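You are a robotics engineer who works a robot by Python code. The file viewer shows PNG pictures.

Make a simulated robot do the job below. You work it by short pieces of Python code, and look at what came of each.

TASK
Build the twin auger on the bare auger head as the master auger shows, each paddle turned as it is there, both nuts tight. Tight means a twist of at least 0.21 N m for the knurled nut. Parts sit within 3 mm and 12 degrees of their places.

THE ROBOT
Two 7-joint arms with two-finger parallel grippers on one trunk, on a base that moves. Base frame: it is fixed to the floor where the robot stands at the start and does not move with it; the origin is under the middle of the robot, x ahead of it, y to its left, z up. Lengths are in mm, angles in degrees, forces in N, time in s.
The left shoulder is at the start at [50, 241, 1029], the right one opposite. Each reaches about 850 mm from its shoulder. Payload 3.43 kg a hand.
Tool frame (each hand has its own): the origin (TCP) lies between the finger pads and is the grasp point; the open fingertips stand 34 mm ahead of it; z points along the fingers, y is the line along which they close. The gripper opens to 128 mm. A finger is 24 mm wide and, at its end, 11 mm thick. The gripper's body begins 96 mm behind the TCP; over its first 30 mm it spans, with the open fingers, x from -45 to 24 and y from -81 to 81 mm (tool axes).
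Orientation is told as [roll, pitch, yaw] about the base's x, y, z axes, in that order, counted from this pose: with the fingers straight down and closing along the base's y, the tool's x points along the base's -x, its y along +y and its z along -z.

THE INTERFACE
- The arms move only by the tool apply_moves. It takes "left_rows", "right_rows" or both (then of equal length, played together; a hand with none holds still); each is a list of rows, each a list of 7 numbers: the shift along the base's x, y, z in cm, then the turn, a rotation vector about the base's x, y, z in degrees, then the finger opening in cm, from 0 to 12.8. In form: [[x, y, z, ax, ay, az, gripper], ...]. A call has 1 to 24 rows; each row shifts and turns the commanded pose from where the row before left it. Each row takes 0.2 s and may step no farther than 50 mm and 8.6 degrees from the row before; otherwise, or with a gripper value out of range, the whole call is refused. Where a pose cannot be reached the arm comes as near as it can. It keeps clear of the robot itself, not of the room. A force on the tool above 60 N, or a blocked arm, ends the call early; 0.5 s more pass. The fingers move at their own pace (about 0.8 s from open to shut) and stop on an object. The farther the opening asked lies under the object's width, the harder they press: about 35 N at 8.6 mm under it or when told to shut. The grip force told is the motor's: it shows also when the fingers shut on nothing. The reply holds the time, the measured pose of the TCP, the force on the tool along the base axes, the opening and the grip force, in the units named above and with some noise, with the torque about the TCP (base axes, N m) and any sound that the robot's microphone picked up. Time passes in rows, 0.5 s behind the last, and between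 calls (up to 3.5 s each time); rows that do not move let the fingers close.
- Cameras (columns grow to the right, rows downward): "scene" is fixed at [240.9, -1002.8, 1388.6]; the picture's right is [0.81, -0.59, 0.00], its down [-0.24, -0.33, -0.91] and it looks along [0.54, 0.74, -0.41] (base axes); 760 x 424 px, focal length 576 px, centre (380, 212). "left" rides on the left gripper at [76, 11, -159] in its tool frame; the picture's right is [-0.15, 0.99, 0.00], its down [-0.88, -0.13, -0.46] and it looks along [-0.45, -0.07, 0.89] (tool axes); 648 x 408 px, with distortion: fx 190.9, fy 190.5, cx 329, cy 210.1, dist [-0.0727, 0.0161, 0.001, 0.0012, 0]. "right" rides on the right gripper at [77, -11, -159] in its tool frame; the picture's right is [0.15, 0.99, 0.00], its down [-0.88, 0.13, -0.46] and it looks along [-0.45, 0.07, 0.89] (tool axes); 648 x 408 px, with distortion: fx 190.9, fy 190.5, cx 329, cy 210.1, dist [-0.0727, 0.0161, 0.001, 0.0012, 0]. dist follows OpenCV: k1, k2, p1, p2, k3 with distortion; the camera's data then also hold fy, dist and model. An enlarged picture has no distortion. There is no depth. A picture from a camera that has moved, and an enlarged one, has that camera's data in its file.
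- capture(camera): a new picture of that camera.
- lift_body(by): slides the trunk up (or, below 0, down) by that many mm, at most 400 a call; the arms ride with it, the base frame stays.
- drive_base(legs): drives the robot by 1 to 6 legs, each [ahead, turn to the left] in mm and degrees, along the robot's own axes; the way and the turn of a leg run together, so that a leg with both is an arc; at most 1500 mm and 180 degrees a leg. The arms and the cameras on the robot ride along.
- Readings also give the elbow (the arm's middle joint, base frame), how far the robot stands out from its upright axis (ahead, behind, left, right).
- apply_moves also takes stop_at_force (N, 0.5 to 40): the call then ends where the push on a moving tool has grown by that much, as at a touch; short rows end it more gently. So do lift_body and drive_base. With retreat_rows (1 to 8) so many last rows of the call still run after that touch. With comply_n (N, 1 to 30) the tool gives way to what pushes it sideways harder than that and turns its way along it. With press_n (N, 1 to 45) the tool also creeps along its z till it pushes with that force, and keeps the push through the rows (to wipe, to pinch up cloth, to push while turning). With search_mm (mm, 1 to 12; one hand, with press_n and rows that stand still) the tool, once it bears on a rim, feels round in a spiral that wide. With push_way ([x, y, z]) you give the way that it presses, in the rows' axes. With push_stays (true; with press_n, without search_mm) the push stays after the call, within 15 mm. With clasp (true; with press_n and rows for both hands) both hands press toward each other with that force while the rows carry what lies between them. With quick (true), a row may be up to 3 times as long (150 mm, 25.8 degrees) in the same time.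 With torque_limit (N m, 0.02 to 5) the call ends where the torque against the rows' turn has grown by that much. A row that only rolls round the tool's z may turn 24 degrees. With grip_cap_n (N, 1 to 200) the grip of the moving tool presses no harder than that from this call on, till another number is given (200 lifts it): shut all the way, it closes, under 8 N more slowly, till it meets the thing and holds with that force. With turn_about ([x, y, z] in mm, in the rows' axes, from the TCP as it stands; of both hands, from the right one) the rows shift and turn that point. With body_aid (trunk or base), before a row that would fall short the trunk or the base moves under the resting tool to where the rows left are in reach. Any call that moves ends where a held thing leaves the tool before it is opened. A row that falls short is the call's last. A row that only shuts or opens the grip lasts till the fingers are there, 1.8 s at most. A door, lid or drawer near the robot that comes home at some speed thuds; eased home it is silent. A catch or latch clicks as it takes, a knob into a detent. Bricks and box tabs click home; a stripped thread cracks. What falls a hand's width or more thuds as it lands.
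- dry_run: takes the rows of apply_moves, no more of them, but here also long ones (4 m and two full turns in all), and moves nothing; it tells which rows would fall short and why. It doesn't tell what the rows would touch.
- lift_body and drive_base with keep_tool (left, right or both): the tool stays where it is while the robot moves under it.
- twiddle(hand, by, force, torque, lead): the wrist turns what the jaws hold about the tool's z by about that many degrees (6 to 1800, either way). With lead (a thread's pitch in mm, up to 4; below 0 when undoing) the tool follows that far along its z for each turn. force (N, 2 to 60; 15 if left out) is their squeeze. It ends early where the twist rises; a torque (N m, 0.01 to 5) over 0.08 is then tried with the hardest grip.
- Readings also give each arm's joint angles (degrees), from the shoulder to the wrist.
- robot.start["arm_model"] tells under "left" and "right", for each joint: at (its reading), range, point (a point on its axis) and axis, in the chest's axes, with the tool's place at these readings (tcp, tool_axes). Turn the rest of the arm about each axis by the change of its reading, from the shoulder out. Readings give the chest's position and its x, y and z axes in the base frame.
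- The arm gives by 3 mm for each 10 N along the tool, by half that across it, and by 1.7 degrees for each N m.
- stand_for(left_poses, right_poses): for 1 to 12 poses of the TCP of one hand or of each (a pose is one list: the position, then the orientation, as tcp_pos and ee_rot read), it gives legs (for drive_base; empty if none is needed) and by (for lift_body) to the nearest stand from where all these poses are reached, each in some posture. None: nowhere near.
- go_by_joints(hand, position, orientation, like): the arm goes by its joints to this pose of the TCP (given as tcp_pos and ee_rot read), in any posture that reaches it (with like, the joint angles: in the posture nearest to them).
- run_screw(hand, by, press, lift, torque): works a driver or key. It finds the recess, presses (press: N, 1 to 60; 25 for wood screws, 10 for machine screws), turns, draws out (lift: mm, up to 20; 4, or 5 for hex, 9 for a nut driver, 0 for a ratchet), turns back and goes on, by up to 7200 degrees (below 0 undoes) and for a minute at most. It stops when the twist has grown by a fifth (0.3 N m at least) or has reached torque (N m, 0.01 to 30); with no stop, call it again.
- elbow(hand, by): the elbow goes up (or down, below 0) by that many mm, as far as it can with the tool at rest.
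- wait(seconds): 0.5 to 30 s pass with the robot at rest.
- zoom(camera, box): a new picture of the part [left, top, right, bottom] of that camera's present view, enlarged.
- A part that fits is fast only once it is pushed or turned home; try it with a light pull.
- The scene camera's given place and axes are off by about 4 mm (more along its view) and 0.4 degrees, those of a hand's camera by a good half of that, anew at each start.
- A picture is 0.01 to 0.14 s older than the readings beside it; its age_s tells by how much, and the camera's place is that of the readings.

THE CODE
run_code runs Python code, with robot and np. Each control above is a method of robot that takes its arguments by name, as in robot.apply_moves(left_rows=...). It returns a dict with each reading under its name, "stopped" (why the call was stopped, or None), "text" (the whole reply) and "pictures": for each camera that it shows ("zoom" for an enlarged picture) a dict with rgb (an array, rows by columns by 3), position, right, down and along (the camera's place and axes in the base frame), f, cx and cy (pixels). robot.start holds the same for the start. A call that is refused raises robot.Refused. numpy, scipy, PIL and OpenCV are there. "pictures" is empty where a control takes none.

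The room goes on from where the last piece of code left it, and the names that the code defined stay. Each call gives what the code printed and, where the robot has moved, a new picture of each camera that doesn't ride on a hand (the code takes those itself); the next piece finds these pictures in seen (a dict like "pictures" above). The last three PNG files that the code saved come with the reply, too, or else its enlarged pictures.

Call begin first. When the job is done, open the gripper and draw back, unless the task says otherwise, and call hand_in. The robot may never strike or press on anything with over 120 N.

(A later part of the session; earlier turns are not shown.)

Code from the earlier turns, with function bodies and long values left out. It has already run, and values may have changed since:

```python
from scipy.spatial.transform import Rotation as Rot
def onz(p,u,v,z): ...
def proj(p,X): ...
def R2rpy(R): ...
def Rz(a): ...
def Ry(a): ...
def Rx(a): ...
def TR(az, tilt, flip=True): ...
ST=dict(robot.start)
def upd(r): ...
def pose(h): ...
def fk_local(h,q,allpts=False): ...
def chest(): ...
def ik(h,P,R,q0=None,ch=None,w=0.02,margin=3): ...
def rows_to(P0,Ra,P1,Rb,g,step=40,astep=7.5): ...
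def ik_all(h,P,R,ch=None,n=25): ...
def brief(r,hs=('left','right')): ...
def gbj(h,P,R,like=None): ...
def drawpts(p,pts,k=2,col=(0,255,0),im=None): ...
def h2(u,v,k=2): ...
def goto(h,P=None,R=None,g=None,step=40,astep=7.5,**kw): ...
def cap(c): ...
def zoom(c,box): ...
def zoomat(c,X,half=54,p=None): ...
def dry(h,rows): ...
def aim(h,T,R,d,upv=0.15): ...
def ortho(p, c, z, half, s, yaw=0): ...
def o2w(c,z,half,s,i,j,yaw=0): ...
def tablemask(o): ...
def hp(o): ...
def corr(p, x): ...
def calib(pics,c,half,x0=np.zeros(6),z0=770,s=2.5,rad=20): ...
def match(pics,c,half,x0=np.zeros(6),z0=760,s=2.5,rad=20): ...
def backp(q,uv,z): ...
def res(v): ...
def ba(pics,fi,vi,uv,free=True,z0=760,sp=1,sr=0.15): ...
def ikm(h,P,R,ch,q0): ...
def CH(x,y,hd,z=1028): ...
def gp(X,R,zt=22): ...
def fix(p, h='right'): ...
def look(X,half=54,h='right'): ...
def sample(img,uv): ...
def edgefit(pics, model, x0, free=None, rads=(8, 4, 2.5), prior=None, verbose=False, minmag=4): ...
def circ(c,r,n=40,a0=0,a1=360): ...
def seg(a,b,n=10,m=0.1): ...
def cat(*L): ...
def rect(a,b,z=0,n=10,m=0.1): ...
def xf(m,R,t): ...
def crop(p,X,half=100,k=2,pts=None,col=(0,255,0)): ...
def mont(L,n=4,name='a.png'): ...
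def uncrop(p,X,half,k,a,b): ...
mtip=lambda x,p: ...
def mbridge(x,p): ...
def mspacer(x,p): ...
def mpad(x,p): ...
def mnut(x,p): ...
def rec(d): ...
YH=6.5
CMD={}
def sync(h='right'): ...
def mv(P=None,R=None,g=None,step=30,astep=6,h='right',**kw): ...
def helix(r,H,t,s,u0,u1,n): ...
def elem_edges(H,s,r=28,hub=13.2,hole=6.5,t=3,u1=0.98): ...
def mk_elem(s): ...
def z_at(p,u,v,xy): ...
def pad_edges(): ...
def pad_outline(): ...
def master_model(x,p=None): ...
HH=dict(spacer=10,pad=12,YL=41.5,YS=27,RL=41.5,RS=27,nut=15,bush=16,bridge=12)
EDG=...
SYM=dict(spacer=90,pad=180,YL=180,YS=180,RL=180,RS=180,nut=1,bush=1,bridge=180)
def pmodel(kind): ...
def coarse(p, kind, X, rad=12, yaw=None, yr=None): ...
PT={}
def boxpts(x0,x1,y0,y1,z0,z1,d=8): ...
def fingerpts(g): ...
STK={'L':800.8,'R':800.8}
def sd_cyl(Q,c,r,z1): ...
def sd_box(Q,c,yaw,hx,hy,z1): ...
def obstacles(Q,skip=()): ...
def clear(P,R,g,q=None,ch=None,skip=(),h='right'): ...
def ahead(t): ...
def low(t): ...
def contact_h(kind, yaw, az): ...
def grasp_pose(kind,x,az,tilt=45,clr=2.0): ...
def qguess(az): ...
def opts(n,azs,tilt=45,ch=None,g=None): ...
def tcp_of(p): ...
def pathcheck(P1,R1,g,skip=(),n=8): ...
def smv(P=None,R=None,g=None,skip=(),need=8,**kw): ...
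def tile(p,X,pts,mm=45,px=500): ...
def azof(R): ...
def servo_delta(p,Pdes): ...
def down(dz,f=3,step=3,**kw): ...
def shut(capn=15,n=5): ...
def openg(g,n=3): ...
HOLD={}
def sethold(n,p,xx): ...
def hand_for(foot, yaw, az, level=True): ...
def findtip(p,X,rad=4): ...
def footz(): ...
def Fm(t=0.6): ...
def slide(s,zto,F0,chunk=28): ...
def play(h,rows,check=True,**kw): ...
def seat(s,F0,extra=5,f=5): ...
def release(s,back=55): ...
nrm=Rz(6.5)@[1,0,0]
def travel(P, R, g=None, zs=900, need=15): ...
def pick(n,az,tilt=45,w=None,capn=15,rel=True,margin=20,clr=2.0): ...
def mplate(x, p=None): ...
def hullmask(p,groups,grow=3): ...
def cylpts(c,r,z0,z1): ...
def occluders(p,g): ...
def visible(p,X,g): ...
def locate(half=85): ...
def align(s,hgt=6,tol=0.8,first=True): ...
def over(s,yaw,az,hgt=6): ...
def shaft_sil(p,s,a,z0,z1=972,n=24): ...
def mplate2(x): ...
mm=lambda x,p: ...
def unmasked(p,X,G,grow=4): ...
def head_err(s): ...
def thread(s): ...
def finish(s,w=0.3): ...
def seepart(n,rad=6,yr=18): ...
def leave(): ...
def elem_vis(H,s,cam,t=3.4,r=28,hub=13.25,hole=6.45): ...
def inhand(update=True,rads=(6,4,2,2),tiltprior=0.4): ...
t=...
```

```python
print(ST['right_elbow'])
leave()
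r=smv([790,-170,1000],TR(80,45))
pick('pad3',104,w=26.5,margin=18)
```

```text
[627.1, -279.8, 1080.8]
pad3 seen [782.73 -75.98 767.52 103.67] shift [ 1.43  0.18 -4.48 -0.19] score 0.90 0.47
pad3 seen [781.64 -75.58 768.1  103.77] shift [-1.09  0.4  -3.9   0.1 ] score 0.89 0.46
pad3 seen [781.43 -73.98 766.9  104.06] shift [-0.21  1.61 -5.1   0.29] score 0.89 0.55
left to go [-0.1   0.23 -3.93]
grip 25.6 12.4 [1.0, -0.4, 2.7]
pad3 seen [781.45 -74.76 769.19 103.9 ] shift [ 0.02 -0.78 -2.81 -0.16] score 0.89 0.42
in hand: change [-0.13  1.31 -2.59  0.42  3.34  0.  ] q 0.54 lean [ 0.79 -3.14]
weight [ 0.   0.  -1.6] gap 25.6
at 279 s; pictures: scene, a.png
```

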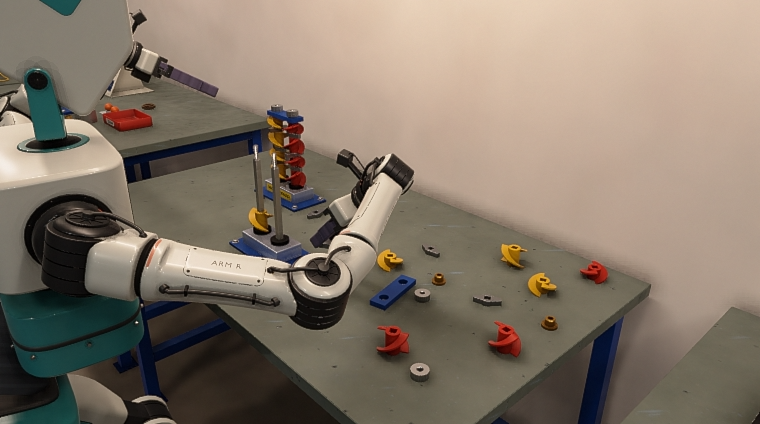

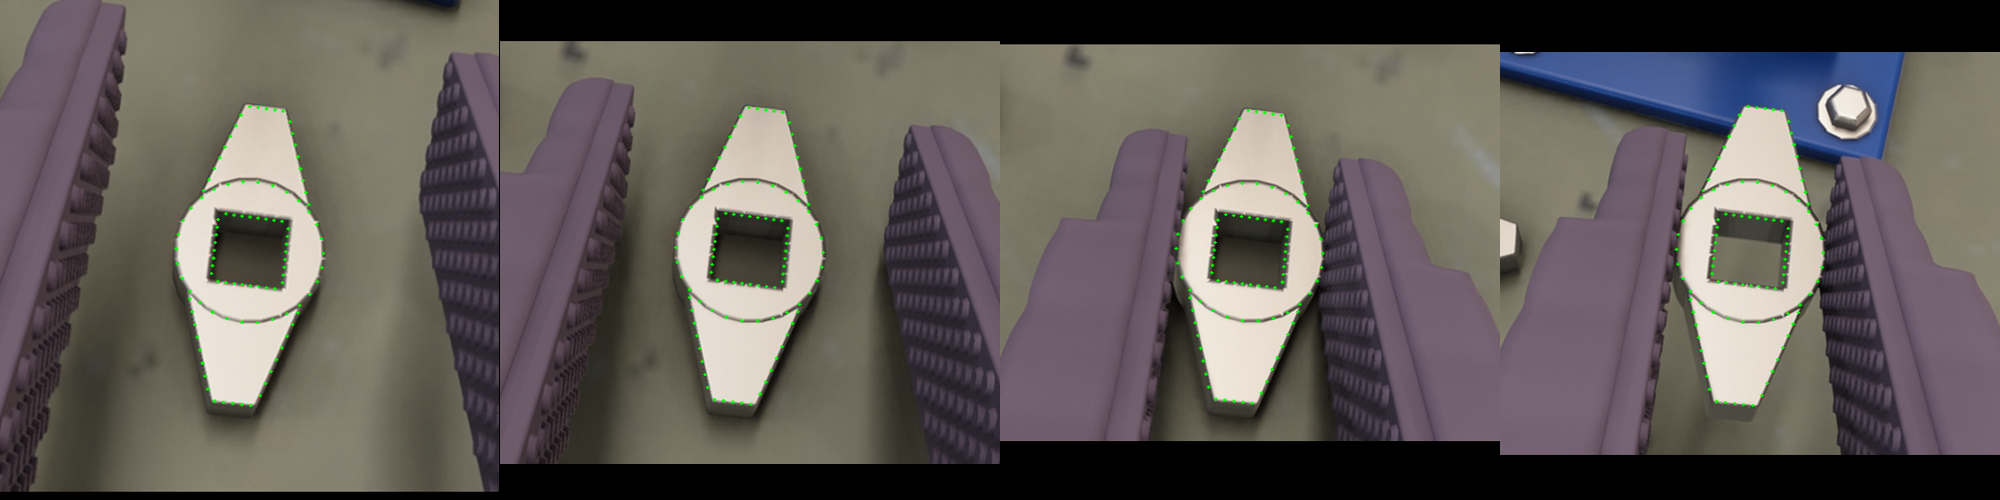

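```python
def pad_edges2(h,r,L,w,w0):
    x0=np.sqrt(max(r*r-w0*w0,1))
    return cat(rect(h,h,0,8),circ([0,0,0],r,30),*[seg([s*L,-w,0],[s*L,w,0],5,0.2) for s in (1,-1)],*[seg([s*L,t*w,0],[s*x0,t*w0,0],8) for s in (1,-1) for t in (1,-1)])
P,R=pose('right'); p=look(P+R@HOLD['t']); Pe,Re=tcp_of(p); X=Pe+Re@HOLD['t']; print(X-Pe)
u,v=proj(p,X)[0]; X=onz(p,u,v,Pe[2]-20.5); Rp=Re@HOLD['R']; yw=np.degrees(np.arctan2(Rp[1,0],Rp[0,0]))
m=lambda x,p: xf(pad_edges2(*x[4:9]),Rz(x[3]),x[:3])
x,q=edgefit([p],m,np.r_[X,yw,7,12.9,27.4,3.6,10],[0,1,3,4,5,6,7,8],rads=(4,3,2,2)); print(x,q,x[:3]-Pe)
t1=tile(p,x[:3],m(x,p)[0],32,800)
EDG['pad']=pad_edges2(*x[4:9]); HOLD['t']=Re.T@(x[:3]-Pe); HOLD['R']=Re.T@Rz(x[3])
p,t=inhand(False); mont([t1,t])
```

```text
[ -2.99  16.31 -26.  ]
[781.43 -76.9  844.69 104.38   6.92  12.9   27.65   3.65  10.14] 0.8942307692307693 [ -2.87  14.39 -20.5 ]
in hand: change [ 0.05 -0.17  0.33 -0.01 -0.4   0.4 ] q 0.92 lean [-0.48  0.29]
at 279 s; pictures: a.png
```

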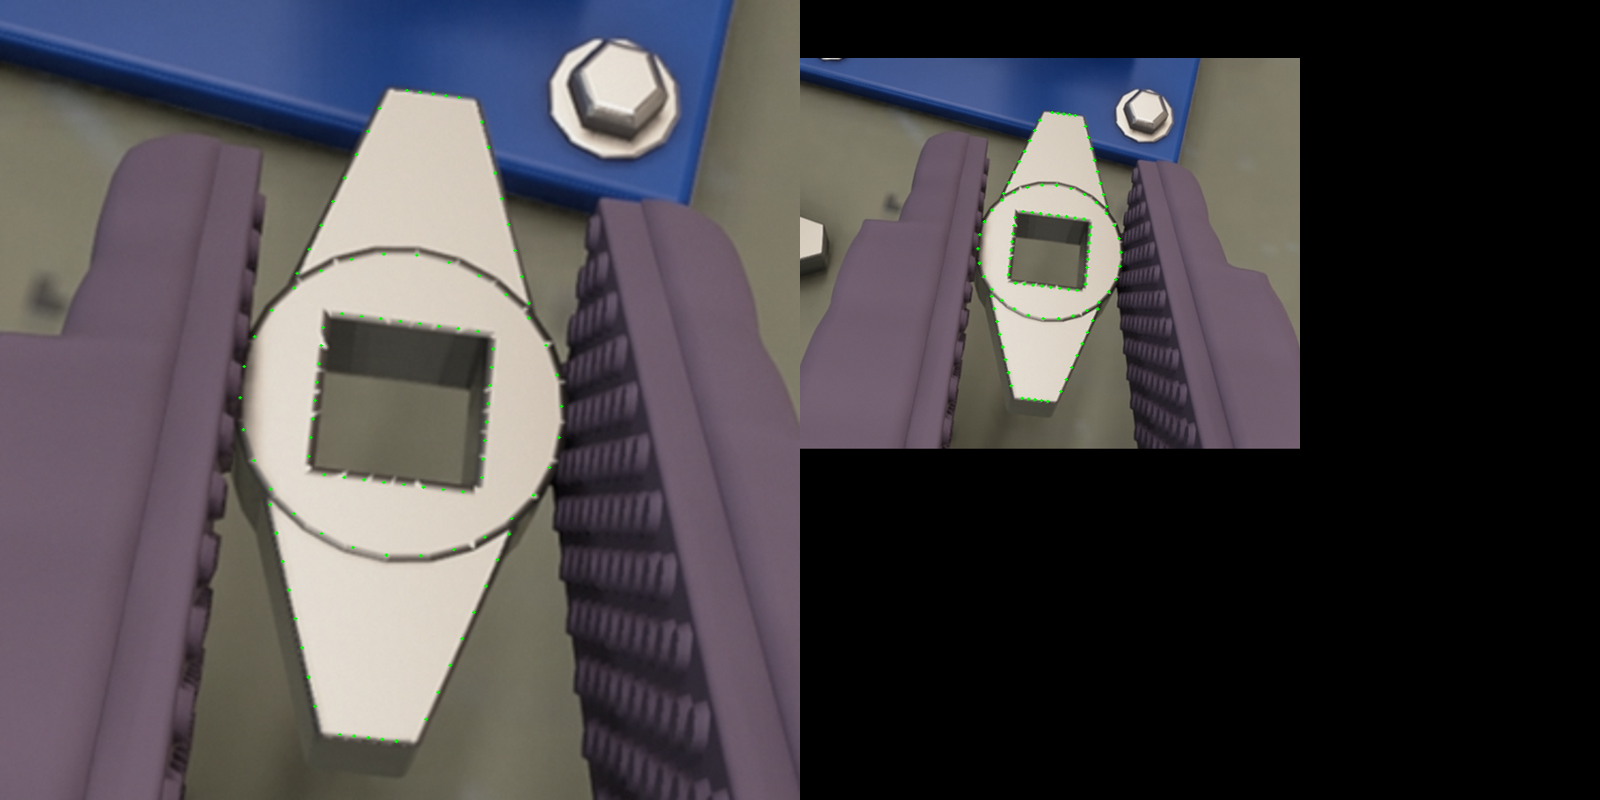

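```python
def inhand(update=True,rads=(6,4,2,2),tiltprior=1.0,zprior=4):
    k=HOLD['kind']; P,R=pose('right'); p=look(P+R@HOLD['t']-[0,0,HH[k]/4],54 if k!='bridge' else 90); Pe,Re=tcp_of(p)
    X0=Pe+Re@HOLD['t']; Rp=Re@HOLD['R']; ay=Re[:,1]; ax=np.cross(ay,[0,0,1.]); ax/=np.linalg.norm(ax)
    piv=X0-Rp[:,2]*HH[k]/2; E=EDG[k]
    if k[0] in 'YR': E=elem_vis(HH[k],1 if k[0]=='R' else -1,Rp.T@(p['position']-X0))
    def full(x):
        D=Rot.from_rotvec(np.radians(np.array([0,0,x[3]])+x[4]*ay+x[5]*ax)).as_matrix(); return piv+D@(X0-piv)+x[:3],D@Rp
    def m(x,p): X,Rr=full(x); return xf(E,Rr,X)
    x,q=edgefit([p],m,np.zeros(6),[0,1,2,3,4,5] if SYM[k]>1 else [0,1,2,4,5],rads=rads,minmag=2.5,prior=lambda y:np.array([y[2]*zprior,y[4]*tiltprior,y[5]*2*tiltprior]))
    X,Rr=full(x); print('in hand: change',x,'q %.2f'%q,'lean',np.degrees(Rr[:2,2]))
    if update and q>0.4: HOLD['t']=Re.T@(X-Pe); HOLD['R']=Re.T@Rr
    return p,tile(p,X,m(x,p)[0],45 if k!='bridge' else 75)
r=smv([790,-150,930],TR(85,45))
e=over('L',YH,6)
```

```text
place az 6.0 rpy [  -0.2    44.83 -174.18]
clear at the seat (29, 'shaftR')
in hand: change [-0.29 -0.09  0.08 -0.03  0.    0.06] q 0.77 lean [ 0.02 -0.47]
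q [ 119.   -5.  -78.   91. -106.   99.   88.]
foot-tip [-1.96  0.38 20.93] (off [ 0.82 -1.36 -1.09] q 0.76) [0, 16, 13, 16] yaw 6.4 lean [ 0.34 -0.15]
foot-tip [ 1.42 -2.25  4.68] (off [-0.6   0.05  0.05] q 0.93) [0, 16, 11, 16] yaw 6.4 lean [ 0.26 -0.15]
foot-tip [0.66 0.72 3.4 ] (off [-0.22 -0.14  0.11] q 0.88) [0, 16, 11, 16] yaw 6.3 lean [ 0.28 -0.15]
foot-tip [0.31 0.56 3.66] (off [ 0.13 -0.09  0.05] q 0.95) [0, 16, 11, 16] yaw 6.4 lean [ 0.28 -0.16]
at 287 s; pictures: scene, b.png
```

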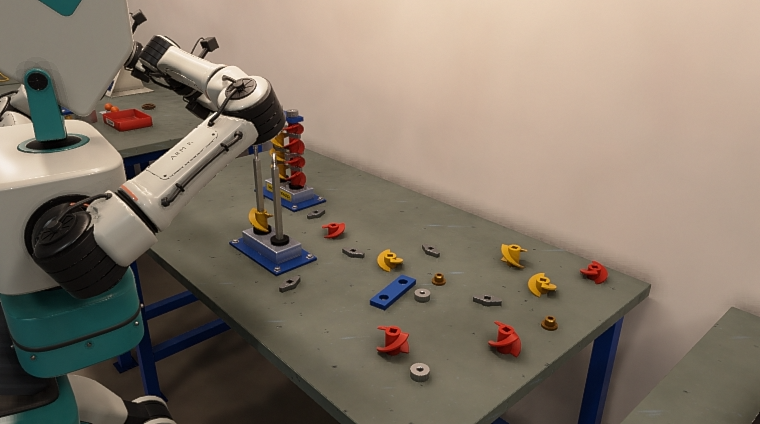

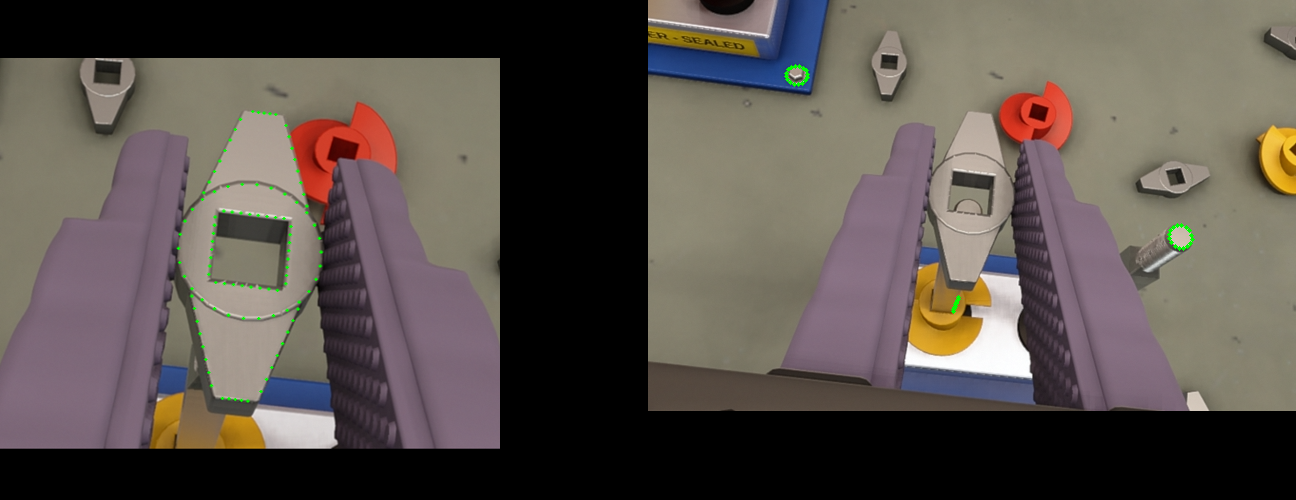

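```python
if thread('L'): finish('L',0.9)
print(STK)
```

```text
foot-tip [-0.24  0.71 -8.73] (off [-0.56  0.33 -0.  ] q 0.87) [0, 16, 6, 16] yaw 6.4 lean [ 0.19 -0.14]
foot-tip [ -0.56  -0.23 -25.97] (off [-0.2   0.16 -0.06] q 0.88) [0, 16, 2, 16] yaw 6.4 lean [ 0.31 -0.11]
  foot 937.3 F [-0.3  1.2  0.1] T [-0.04  0.   -0.01] gap 25.6 
  foot 909.3 F [1.1 3.3 1.8] T [ 0.09 -0.07  0.03] gap 25.6 
  foot 881.3 F [ 0.8 -0.6  0.5] T [ 0.01  0.04 -0.02] gap 25.6 
  foot 857.5 F [ 0.6 -1.5 -0.5] T [-0.08 -0.01  0.  ] gap 25.6 
seat: foot 853.6 expected 851.5 F [0.4 0.1 2.3] stop
in hand: change [ 0.03  0.04  0.02  0.   -0.2   0.03] q 0.55 lean [ 0.32 -0.05]
foot by readings 852.7
opened 34.4 [-0.8, -0.2, 0.0]
{'L': 863.5, 'R': 810.0}
at 311 s; pictures: scene, c.png
```

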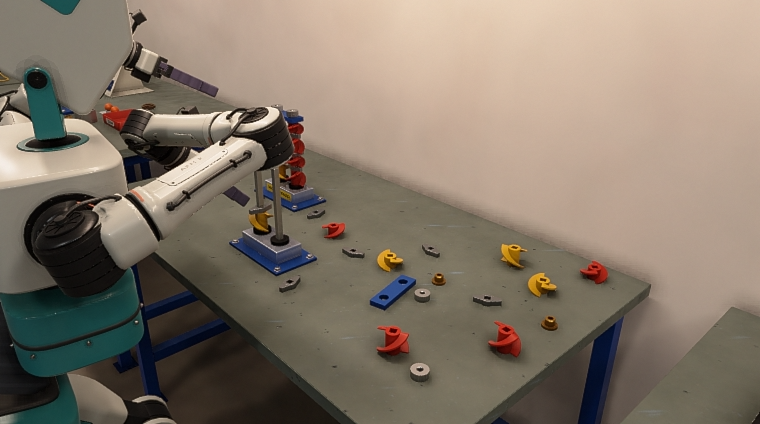

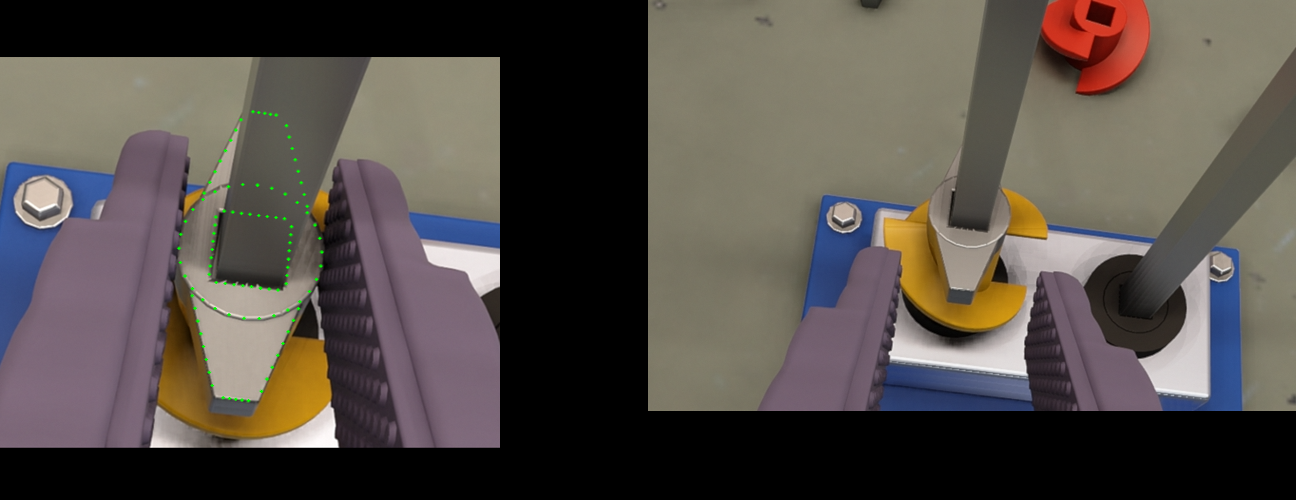

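```python
HH.update(YL=42,RL=42); STK['L']=864.0
for n in ('yelL2','redL1','redL2'): PT[n][1][2]=802
def armclear():
    c,C=chest(); pts=fk_local('right',ST['right_joint angles'],True)[2]@C.T+c; Q=[];rr=[]
    for a,b,r in ((pts[1],pts[3],58),(pts[3],pts[5],48),(pts[3],pts[3],75)):
        Q.append(a+(b-a)*np.linspace(0,1,16)[:,None]); rr.append(np.full(16,r))
    Q=np.vstack(Q); rr=np.concatenate(rr); o={k:(v-rr).min() for k,v in obstacles(Q).items()}; k=min(o,key=o.get); return round(o[k]),k
_mv=mv
def mv(*a,**k):
    r=_mv(*a,**k); c=armclear()
    if c[0]<40: print('arm near',c)
    return r
print(armclear(),ST['right_elbow'])
leave()
r=smv([860,-150,1000],TR(0,45))
pick('yelS1',PT['yelS1'][1][3]-90+22)
```

```text
(169, 'shaftR') [616.5, -181.3, 1118.7]
yelS1 seen [ 919.92 -124.27  786.92   54.15] shift [-1.33 -0.73 -0.08  0.66] score 0.81 0.70
yelS1 seen [ 920.9  -125.04  786.2    54.3 ] shift [ 0.98 -0.77 -0.8   0.16] score 0.81 0.62
yelS1 seen [ 920.31 -126.11  786.22   54.1 ] shift [-0.59 -1.07 -0.78 -0.2 ] score 0.82 0.62
left to go [-0.1   1.15 -0.96]
grip 54.9 13.2 [-0.5, -0.3, -0.6]
yelS1 seen [ 920.2  -126.93  786.43   54.37] shift [-0.11 -0.82 -0.57  0.26] score 0.81 0.68
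in hand: change [ 0.26 -0.19 -0.38 -0.    1.23  0.44] q 0.76 lean [-1.12  0.76]
weight [-0.1 -0.4  0. ] gap 54.9
at 328 s; pictures: scene, a.png
```

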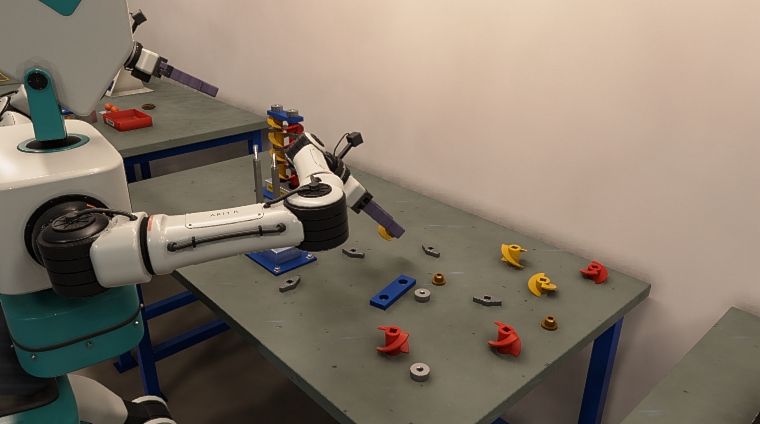

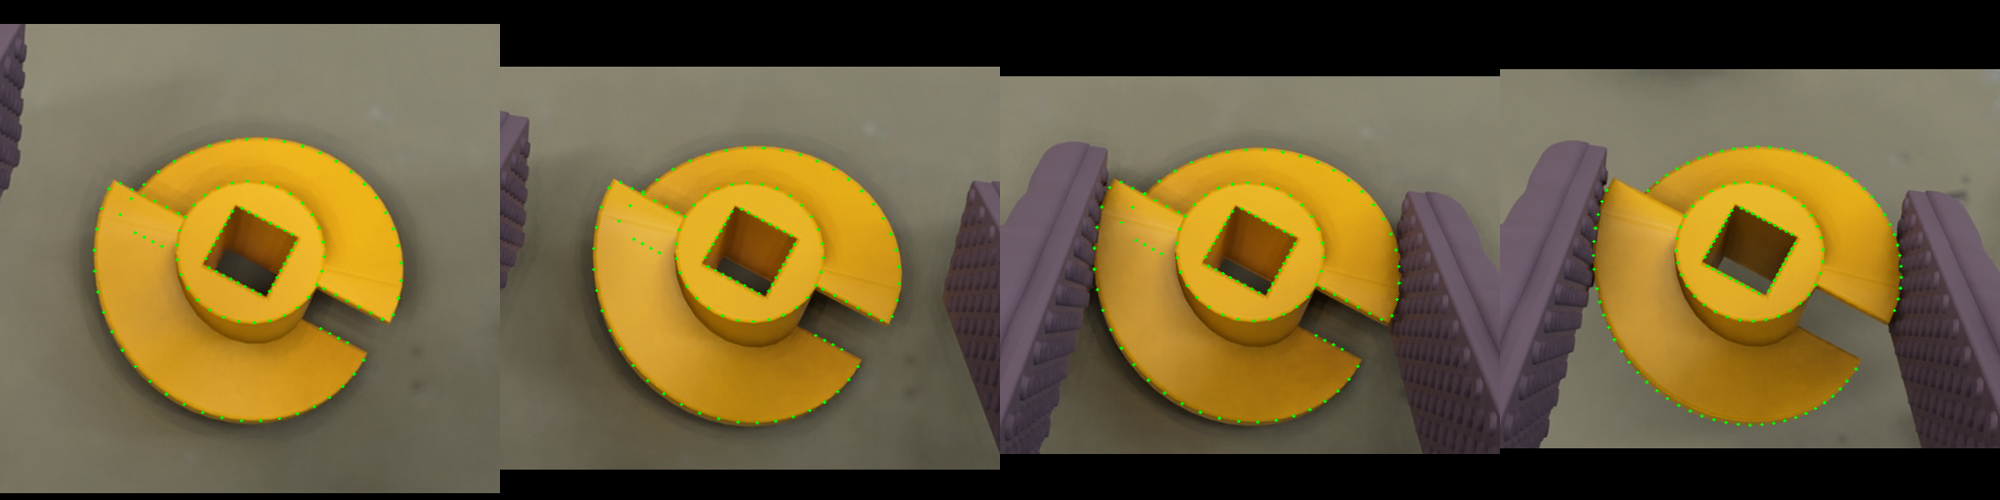

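```python
HH.update(YS=26,RS=26)
for n in ('yelS2','redS1','redS2'): PT[n][1][2]=786
p,t=inhand(); mont([t],4,'a.png')
r=smv([880,-170,950],TR(10,45))
e=over('L',YH+90,28)
if np.linalg.norm(e[:2])<1.3 and thread('L'): finish('L')
print(STK)
```

```text
in hand: change [-0.1   0.04 -0.05 -0.08 -0.64 -0.1 ] q 0.77 lean [-0.53  0.5 ]
place az 28.3 rpy [  -1.05   44.2  -152.44]
clear at the seat (8, 'shaftR')
in hand: change [-0.05  0.01  0.02  0.11  0.08  0.  ] q 0.71 lean [ 0.02 -0.36]
q [ 119.    7.  -78.   98. -100.   82.   68.]
foot-tip [-0.24  0.8  19.64] (off [0.46 1.33 0.03] q 0.98) [27, 18, 8, 0] yaw 96.2 lean [0.37 0.03]
foot-tip [-0.1  -0.13  5.5 ] (off [-0.64 -1.22 -0.04] q 0.94) [17, 16, 2, 0] yaw 96.2 lean [0.25 0.02]
foot-tip [-0.2  -0.69 -9.58] (off [-1.06  0.28 -0.  ] q 1.00) [14, 16, 0, 0] yaw 96.2 lean [0.34 0.01]
foot-tip [ -0.08  -0.67 -24.95] (off [-0.28  0.58 -0.01] q 1.00) [10, 16, 0, 0] yaw 96.2 lean [0.35 0.03]
  foot 937.3 F [ 0.1 -0.4 -1. ] T [-0.04 -0.04  0.  ] gap 54.9 
  foot 909.3 F [ 1.4 -2.7  1.9] T [-0.1  -0.09 -0.03] gap 54.9 
  foot 881.3 F [ 1.8 -0.8  1.6] T [-0.05 -0.05 -0.01] gap 54.9 
  foot 870.0 F [ 0.4 -0.1  0.5] T [-0.05 -0.02 -0.01] gap 54.5 
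seat: foot 864.5 expected 864.0 F [-0.1 -0.6  1.3] stop
in hand: change [ 0.02 -0.    0.4  -2.77  0.79  0.07] q 0.50 lean [-0.78 -0.47]
foot by readings 864.9
opened 63.8 [0.0, -0.5, -0.6]
{'L': 890.0, 'R': 810.0}
at 359 s; pictures: scene, a.png, b.png, c.png
```

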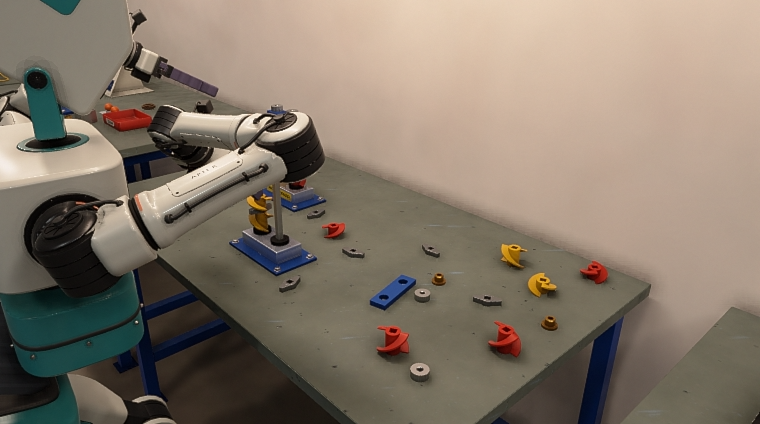

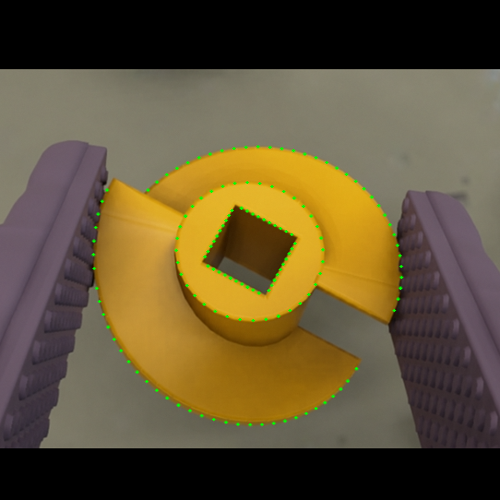

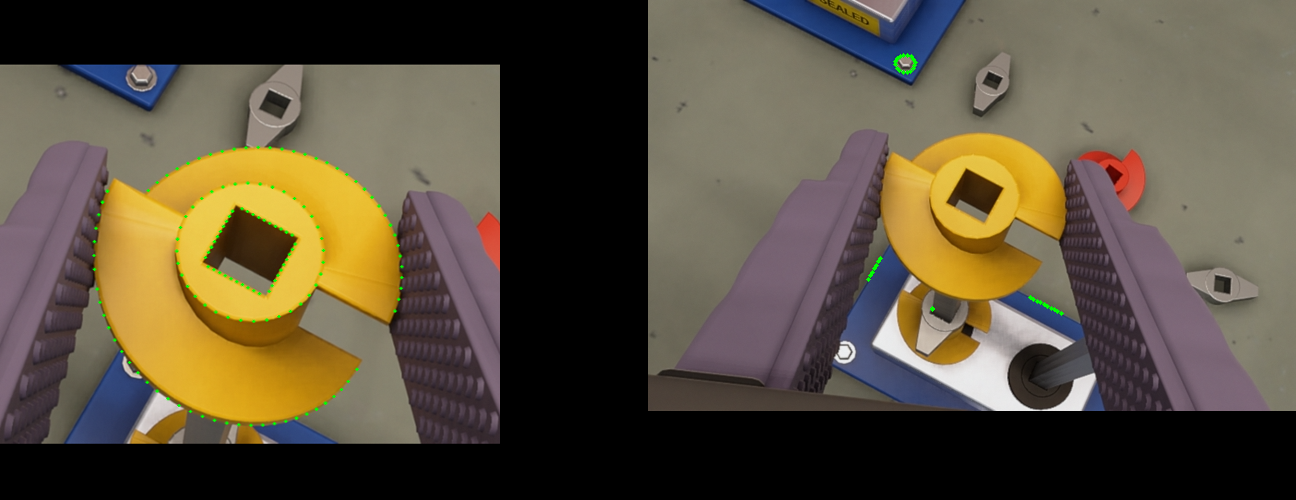

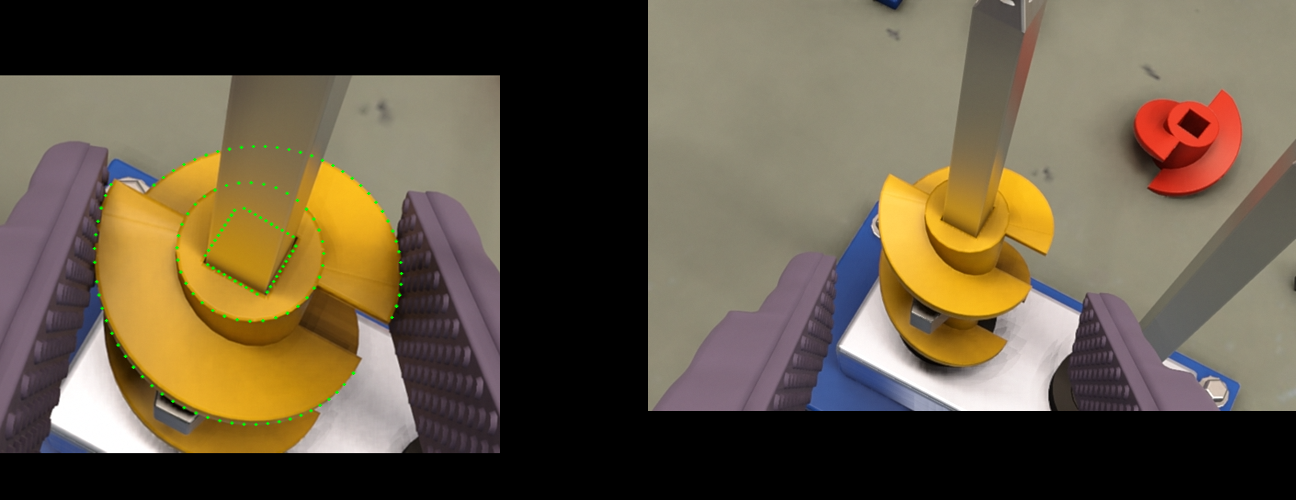

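```python
leave()
r=smv([720,-170,1000],TR(85,45))
pick('pad4',PT['pad4'][1][3]+90,w=56,margin=16)
```

```text
pad4 seen [700.36 -75.45 771.54  19.37] shift [ 1.36 -0.43 -0.46  0.22] score 0.90 0.84
pad4 seen [700.71 -75.54 772.21  19.26] shift [ 0.35 -0.09  0.21 -0.12] score 0.91 0.83
pad4 seen [700.33 -74.28 772.16  19.31] shift [-0.37  1.26  0.16  0.05] score 0.91 0.88
left to go [-0.49 -0.8  -0.69]
grip 55.5 12.3 [0.2, 0.2, -1.0]
pad4 seen [700.6  -74.63 772.06  19.29] shift [ 0.27 -0.35  0.06 -0.02] score 0.90 0.86
in hand: change [-0.06  0.08 -0.06  0.06  0.29  0.01] q 0.92 lean [ 0.06 -0.19]
weight [ 0.  -0.1 -1.8] gap 55.5
at 377 s; pictures: scene, a.png
```

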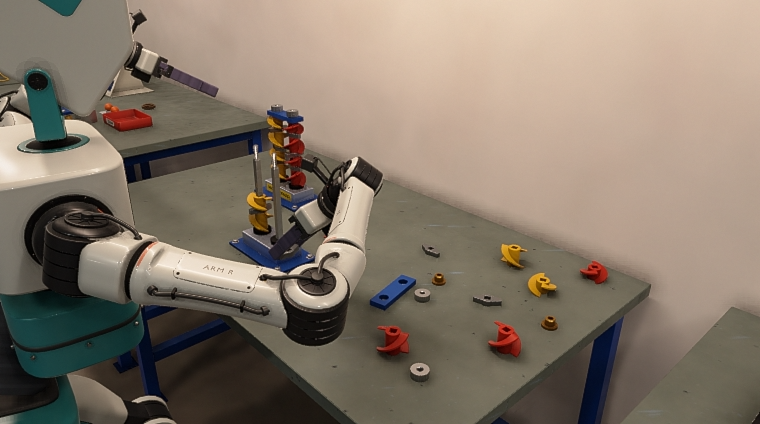

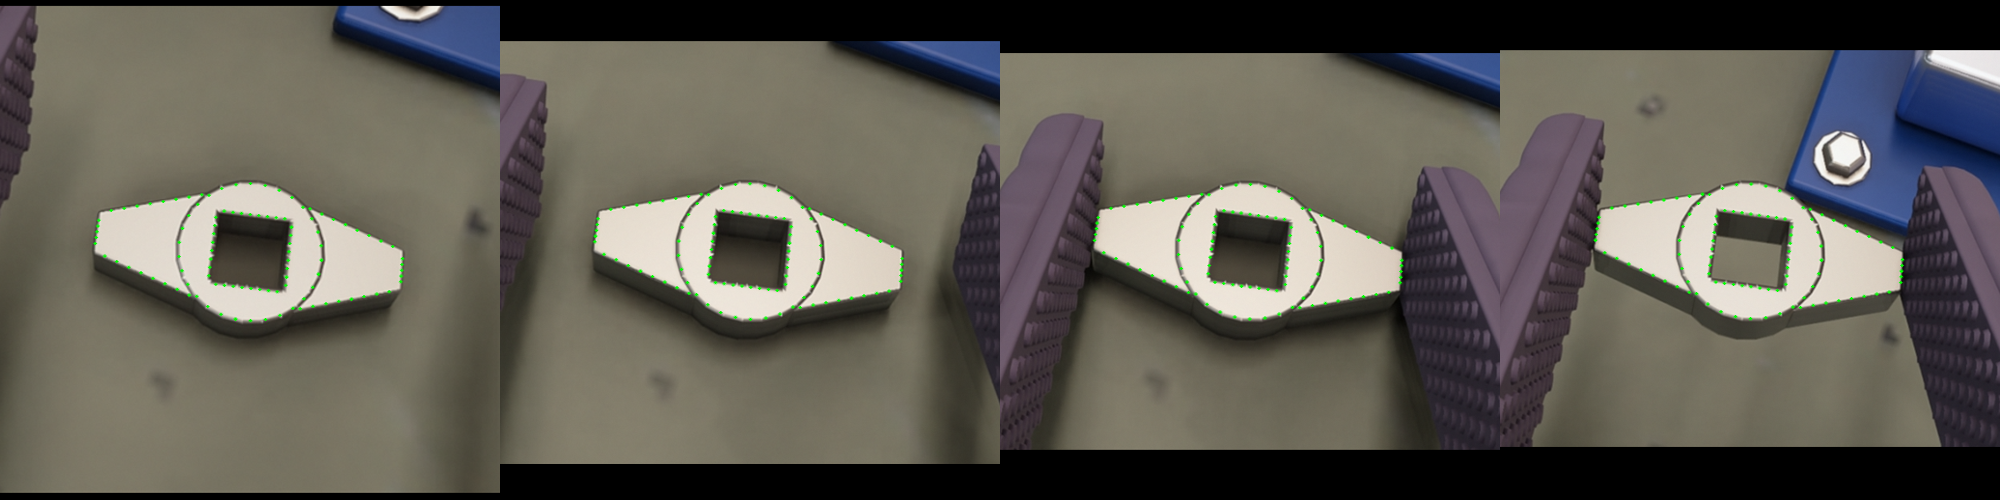

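```python
r=smv([740,-150,930],TR(85,45))
e=over('L',YH+90,6)
if np.linalg.norm(e[:2])<1.3 and thread('L'): finish('L',0.9)
print(STK)
```

```text
place az 6.8 rpy [  -0.13   44.61 -173.3 ]
clear at the seat (14, 'shaftR')
in hand: change [-0.16 -0.    0.01 -0.04  0.52 -0.02] q 0.77 lean [-0.37 -0.21]
q [ 124.   -4.  -82.   90. -100.   93.   87.]
foot-tip [-0.54  0.66 19.61] (off [0.05 0.41 0.04] q 0.88) [15, 16, 2, 0] yaw -83.3 lean [ 0.32 -0.12]
foot-tip [-0.34  0.1   6.23] (off [ 0.29 -0.15 -0.02] q 1.00) [13, 16, 0, 0] yaw -83.3 lean [ 0.28 -0.11]
foot-tip [ 1.    0.7  -7.26] (off [-0.9   0.15 -0.04] q 0.97) [6, 16, 0, 7] yaw -83.3 lean [ 0.37 -0.11]
foot-tip [ -0.41  -0.67 -25.76] (off [-0.71  0.44  1.37] q 0.91) [3, 16, 0, 16] yaw -83.3 lean [ 0.32 -0.12]
  foot 937.3 F [ 1.9 -0.3 -0.3] T [ 0.01 -0.1  -0.03] gap 55.5 
  foot 909.3 F [ 2.2 -1.1  0.6] T [-0.08 -0.1  -0.03] gap 55.5 
  foot 896.0 F [ 2.6 -2.   1.2] T [-0.05 -0.12 -0.03] gap 55.5 
seat: foot 889.9 expected 890.0 F [ 0.  -0.8  1.1] stop
in hand: change [ 0.02 -0.04  0.05  0.02  0.27 -0.03] q 0.66 lean [-0.3  -0.13]
foot by readings 889.7
opened 64.8 [0.0, -0.6, 0.4]
{'L': 902.0, 'R': 810.0}
at 406 s; pictures: scene, b.png, c.png
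```

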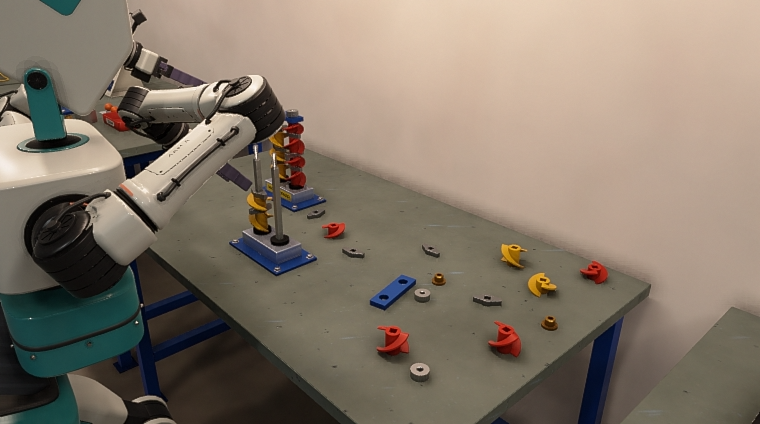

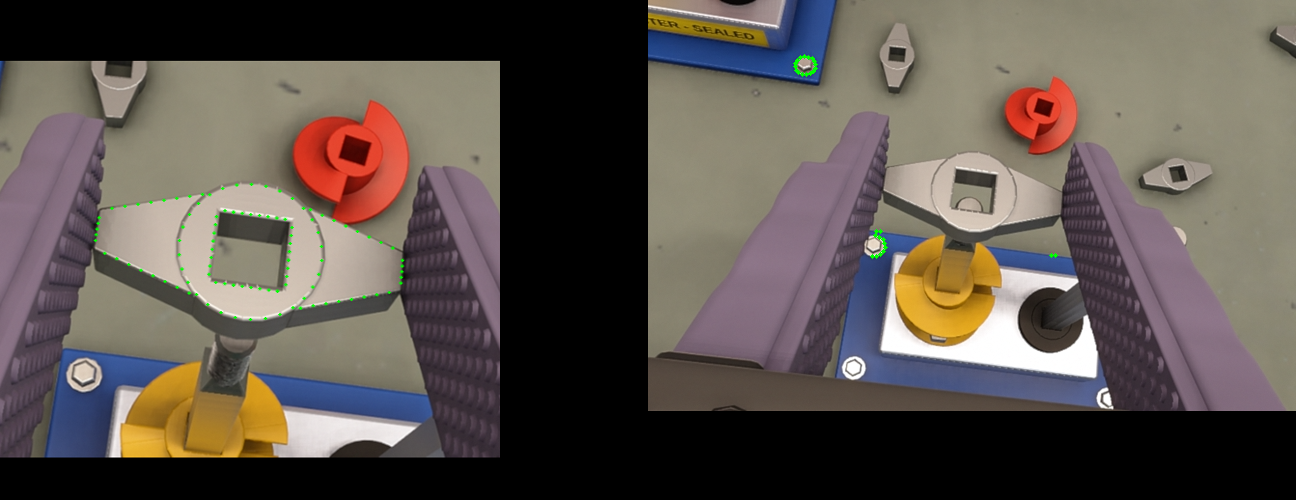

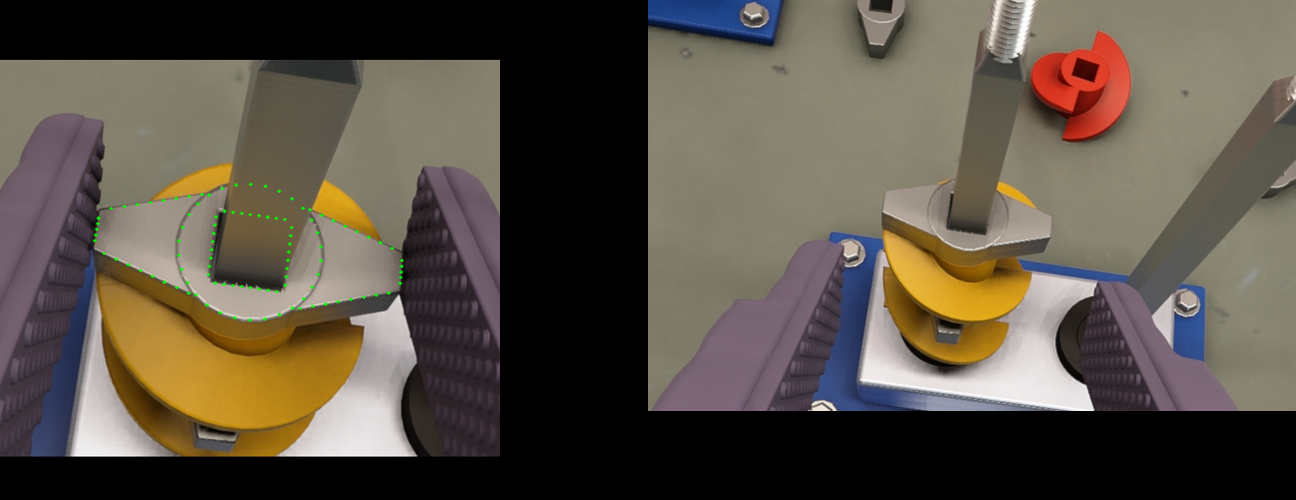

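```python
def rpose():
    c,C=chest(); return c[0],c[1],np.degrees(np.arctan2(C[1,0],C[0,0]))
def drive(legs):
    r=upd(robot.drive_base(legs=[[float(a),float(b)] for a,b in legs])); sync()
    print('drove',np.round(rpose(),1),'stop',r['stopped'],'hand',r['right_tcp_pos'],'edge gap',round(542-np.array(rpose()[:2])@nrm[:2]-150)); return r
def toB():
    x,y,h=rpose(); return drive([[345-x,0],[0,20-h]])
def toA():
    x,y,h=rpose(); return drive([[0,-h],[273-x,0]])
leave()
r=smv([800,-330,1000],TR(20,45))
r=toB(); print(r['text'][-400:])
opts('yelL2',[40],45); opts('yelS2',[-36],45); opts('pad2',[114],45,g=44); opts('pad5',[87],45,g=44); opts('redS2',[0,5,10],55)
```

```text
drove [346.8   0.5  20.1] stop None hand [953.1, -125.1, 999.1] edge gap 47
finger_gap: 64.8
right_gripper_force: 0.1
right_joint angles: [95.6, 75.9, -69.7, 111.1, -91.8, 70.5, 17.3]
right_elbow: [664.6, -453.6, 1047.2]
trunk travel left (down, up): [-200.0, 201.0]
robot x, y, heading: [345.5, -1.2, 20.2]
stands out: [572.0, 280.0, 613.0, 602.0]
chest position: [346.8, 0.5, 1029.0]
chest axes: [[0.9388, 0.3444, -0.0001], [-0.3444, 0.9388, -0.0001], [0.0001, 0.0001, 1.0]]
yelL2 az 40 tilt 45 margin 50 [ 83  65 -88  52 -59  48 -46] (46, 'yelS2')
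yelS2 az -36 tilt 45 margin 34 [  97   65 -112   79 -130   64   85] (28, 'yelL2')
pad2 az 114 tilt 45 margin 45 [ 84  59 -94  83 -47  70 -83] (50, 'plate')
pad5 az 87 tilt 45 margin 45 [ 84  57 -93  54 -43  70 -82] (35, 'yelL2')
redS2 az 0 tilt 55 margin 27 [  81   54 -102   29  -62   22  -16] (24, 'yelS2')
redS2 az 5 tilt 55 margin 17 [ 79  51 -97  19 -45  28 -39] (24, 'yelS2')
redS2 az 10 tilt 55 margin -5 [ 77  47 -92   8 -37  36 -55] (24, 'yelS2')
at 415 s; pictures: scene
```

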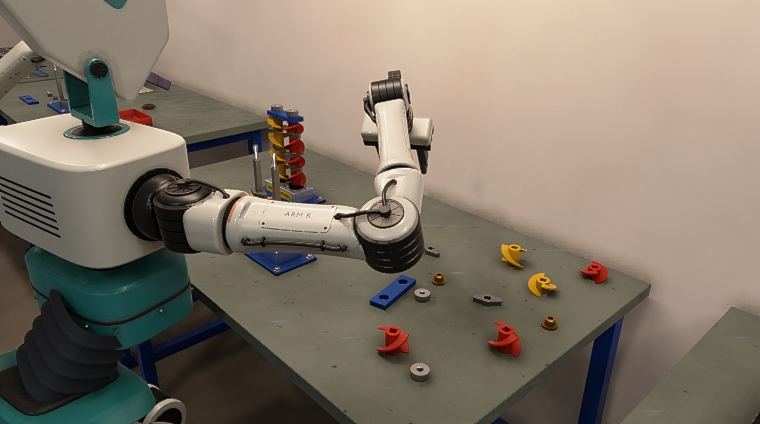

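```python
pick('yelL2',PT['yelL2'][1][3]-90+22)
```

```text
yelL2 seen [1149.33 -276.93  805.38  109.82] shift [ 0.25 -1.29  3.38  1.64] score 0.79 0.68
yelL2 seen [1149.73 -277.65  803.12  110.24] shift [ 0.4  -0.72  1.12  0.42] score 0.80 0.65
yelL2 seen [1149.71 -278.39  803.56  110.26] shift [-0.02 -0.74  1.56  0.02] score 0.79 0.65
left to go [ 0.46  0.34 -0.86]
grip 54.4 13.0 [0.2, 0.0, -1.0]
yelL2 seen [1149.41 -278.36  803.85  110.29] shift [-0.3   0.03  1.85  0.03] score 0.78 0.61
in hand: change [ 0.42  0.21 -0.95  0.08  0.29  0.16] q 0.74 lean [-0.36 -0.09]
weight [-0.9 -0.5 -0.8] gap 54.4
at 427 s; pictures: scene, a.png
```

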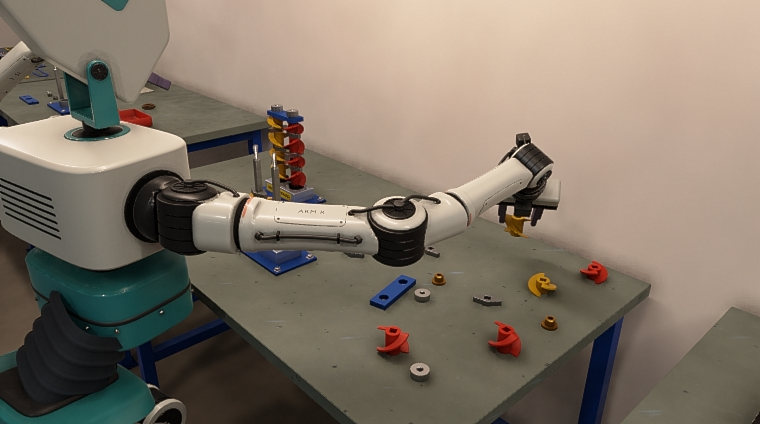

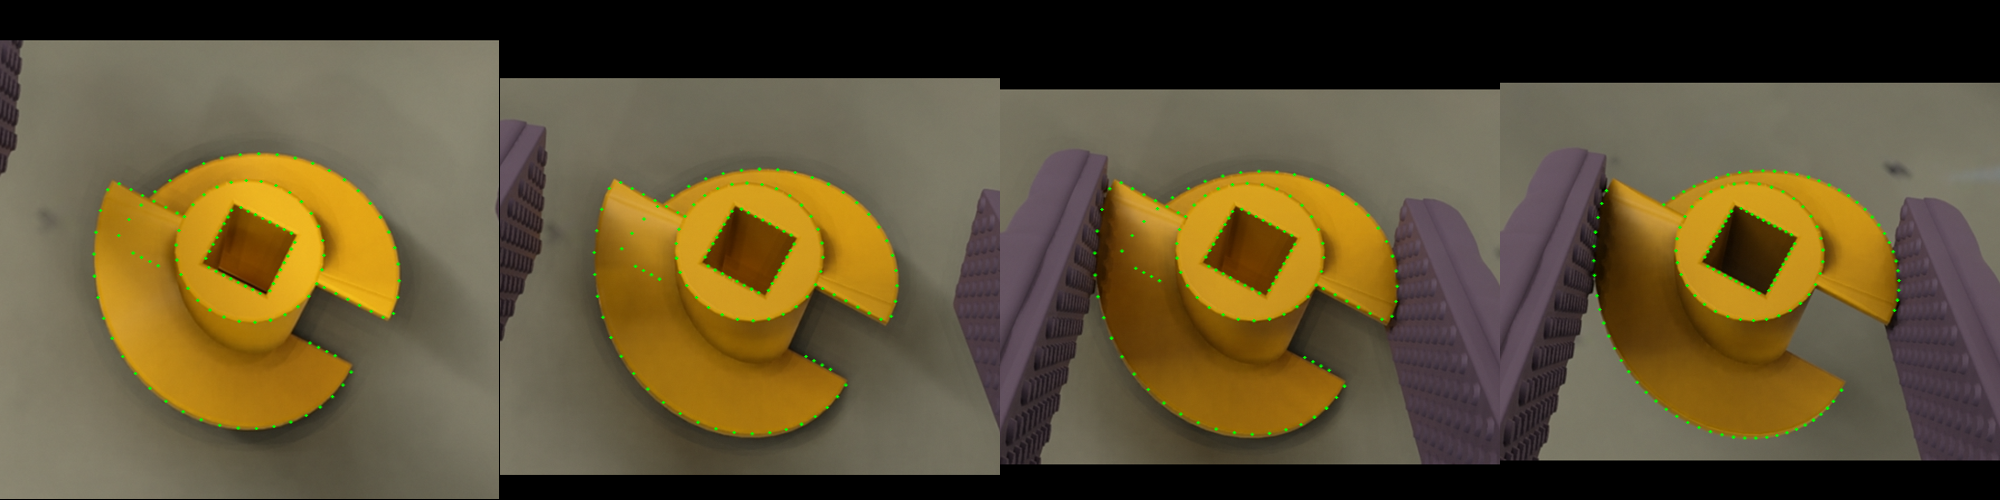

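```python
r=smv([1020,-120,970],TR(45,45))
r=toA()
p,t=inhand()
r=smv([850,-200,970],TR(28,45))
e=over('L',YH+90,28)
if np.linalg.norm(e[:2])<1.3 and thread('L'): finish('L')
print(STK)
```

```text
drove [271.6   1.2  -0.1] stop None hand [862.4, -347.3, 970.6] edge gap 122
in hand: change [ 0.02 -0.04 -0.   -0.04  0.12  0.04] q 0.63 lean [-0.34 -0.02]
place az 28.0 rpy [  -0.65   44.71 -152.41]
clear at the seat (8, 'shaftR')
in hand: change [ 1.08  0.24 -2.11  0.12  0.19  0.56] q 0.65 lean [-0.48  0.55]
q [ 118.    7.  -75.   97. -100.   84.   67.]
foot-tip [ 0.32 -1.38 21.21] (off [-0.05  0.34 -0.02] q 0.93) [28, 32, 0, 0] yaw 96.6 lean [-0.06  0.15]
foot-tip [-0.41  0.24  5.78] (off [-0.6   0.82  0.  ] q 1.00) [26, 22, 0, 0] yaw 96.6 lean [-0.06  0.17]
foot-tip [-1.09  0.12 -7.25] (off [-0.93 -0.6  -0.03] q 1.00) [19, 16, 0, 0] yaw 96.5 lean [-0.2   0.22]
foot-tip [  0.92  -0.07 -23.85] (off [-0.66  0.26 -0.  ] q 0.94) [16, 16, 0, 0] yaw 96.6 lean [-0.09  0.21]
  foot 937.3 F [ 4.4 -0.3  1. ] T [-0.01 -0.13 -0.06] gap 54.4 
  foot 909.3 F [ 0.6 -0.1 -0.1] T [-0.03 -0.01  0.01] gap 54.4 
  foot 908.0 F [-0.4 -0.4  0.3] T [ 0.    0.01 -0.02] gap 54.4 
seat: foot 900.5 expected 902.0 F [ 0.4 -2.7  1.8] stop
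in hand: change [0.05 0.03 0.3  0.18 0.28 0.51] q 0.54 lean [-0.61  0.81]
foot by readings 900.0
opened 68.7 [-0.6, 0.4, 0.0]
{'L': 944.0, 'R': 810.0}
at 461 s; pictures: scene, b.png, c.png
```

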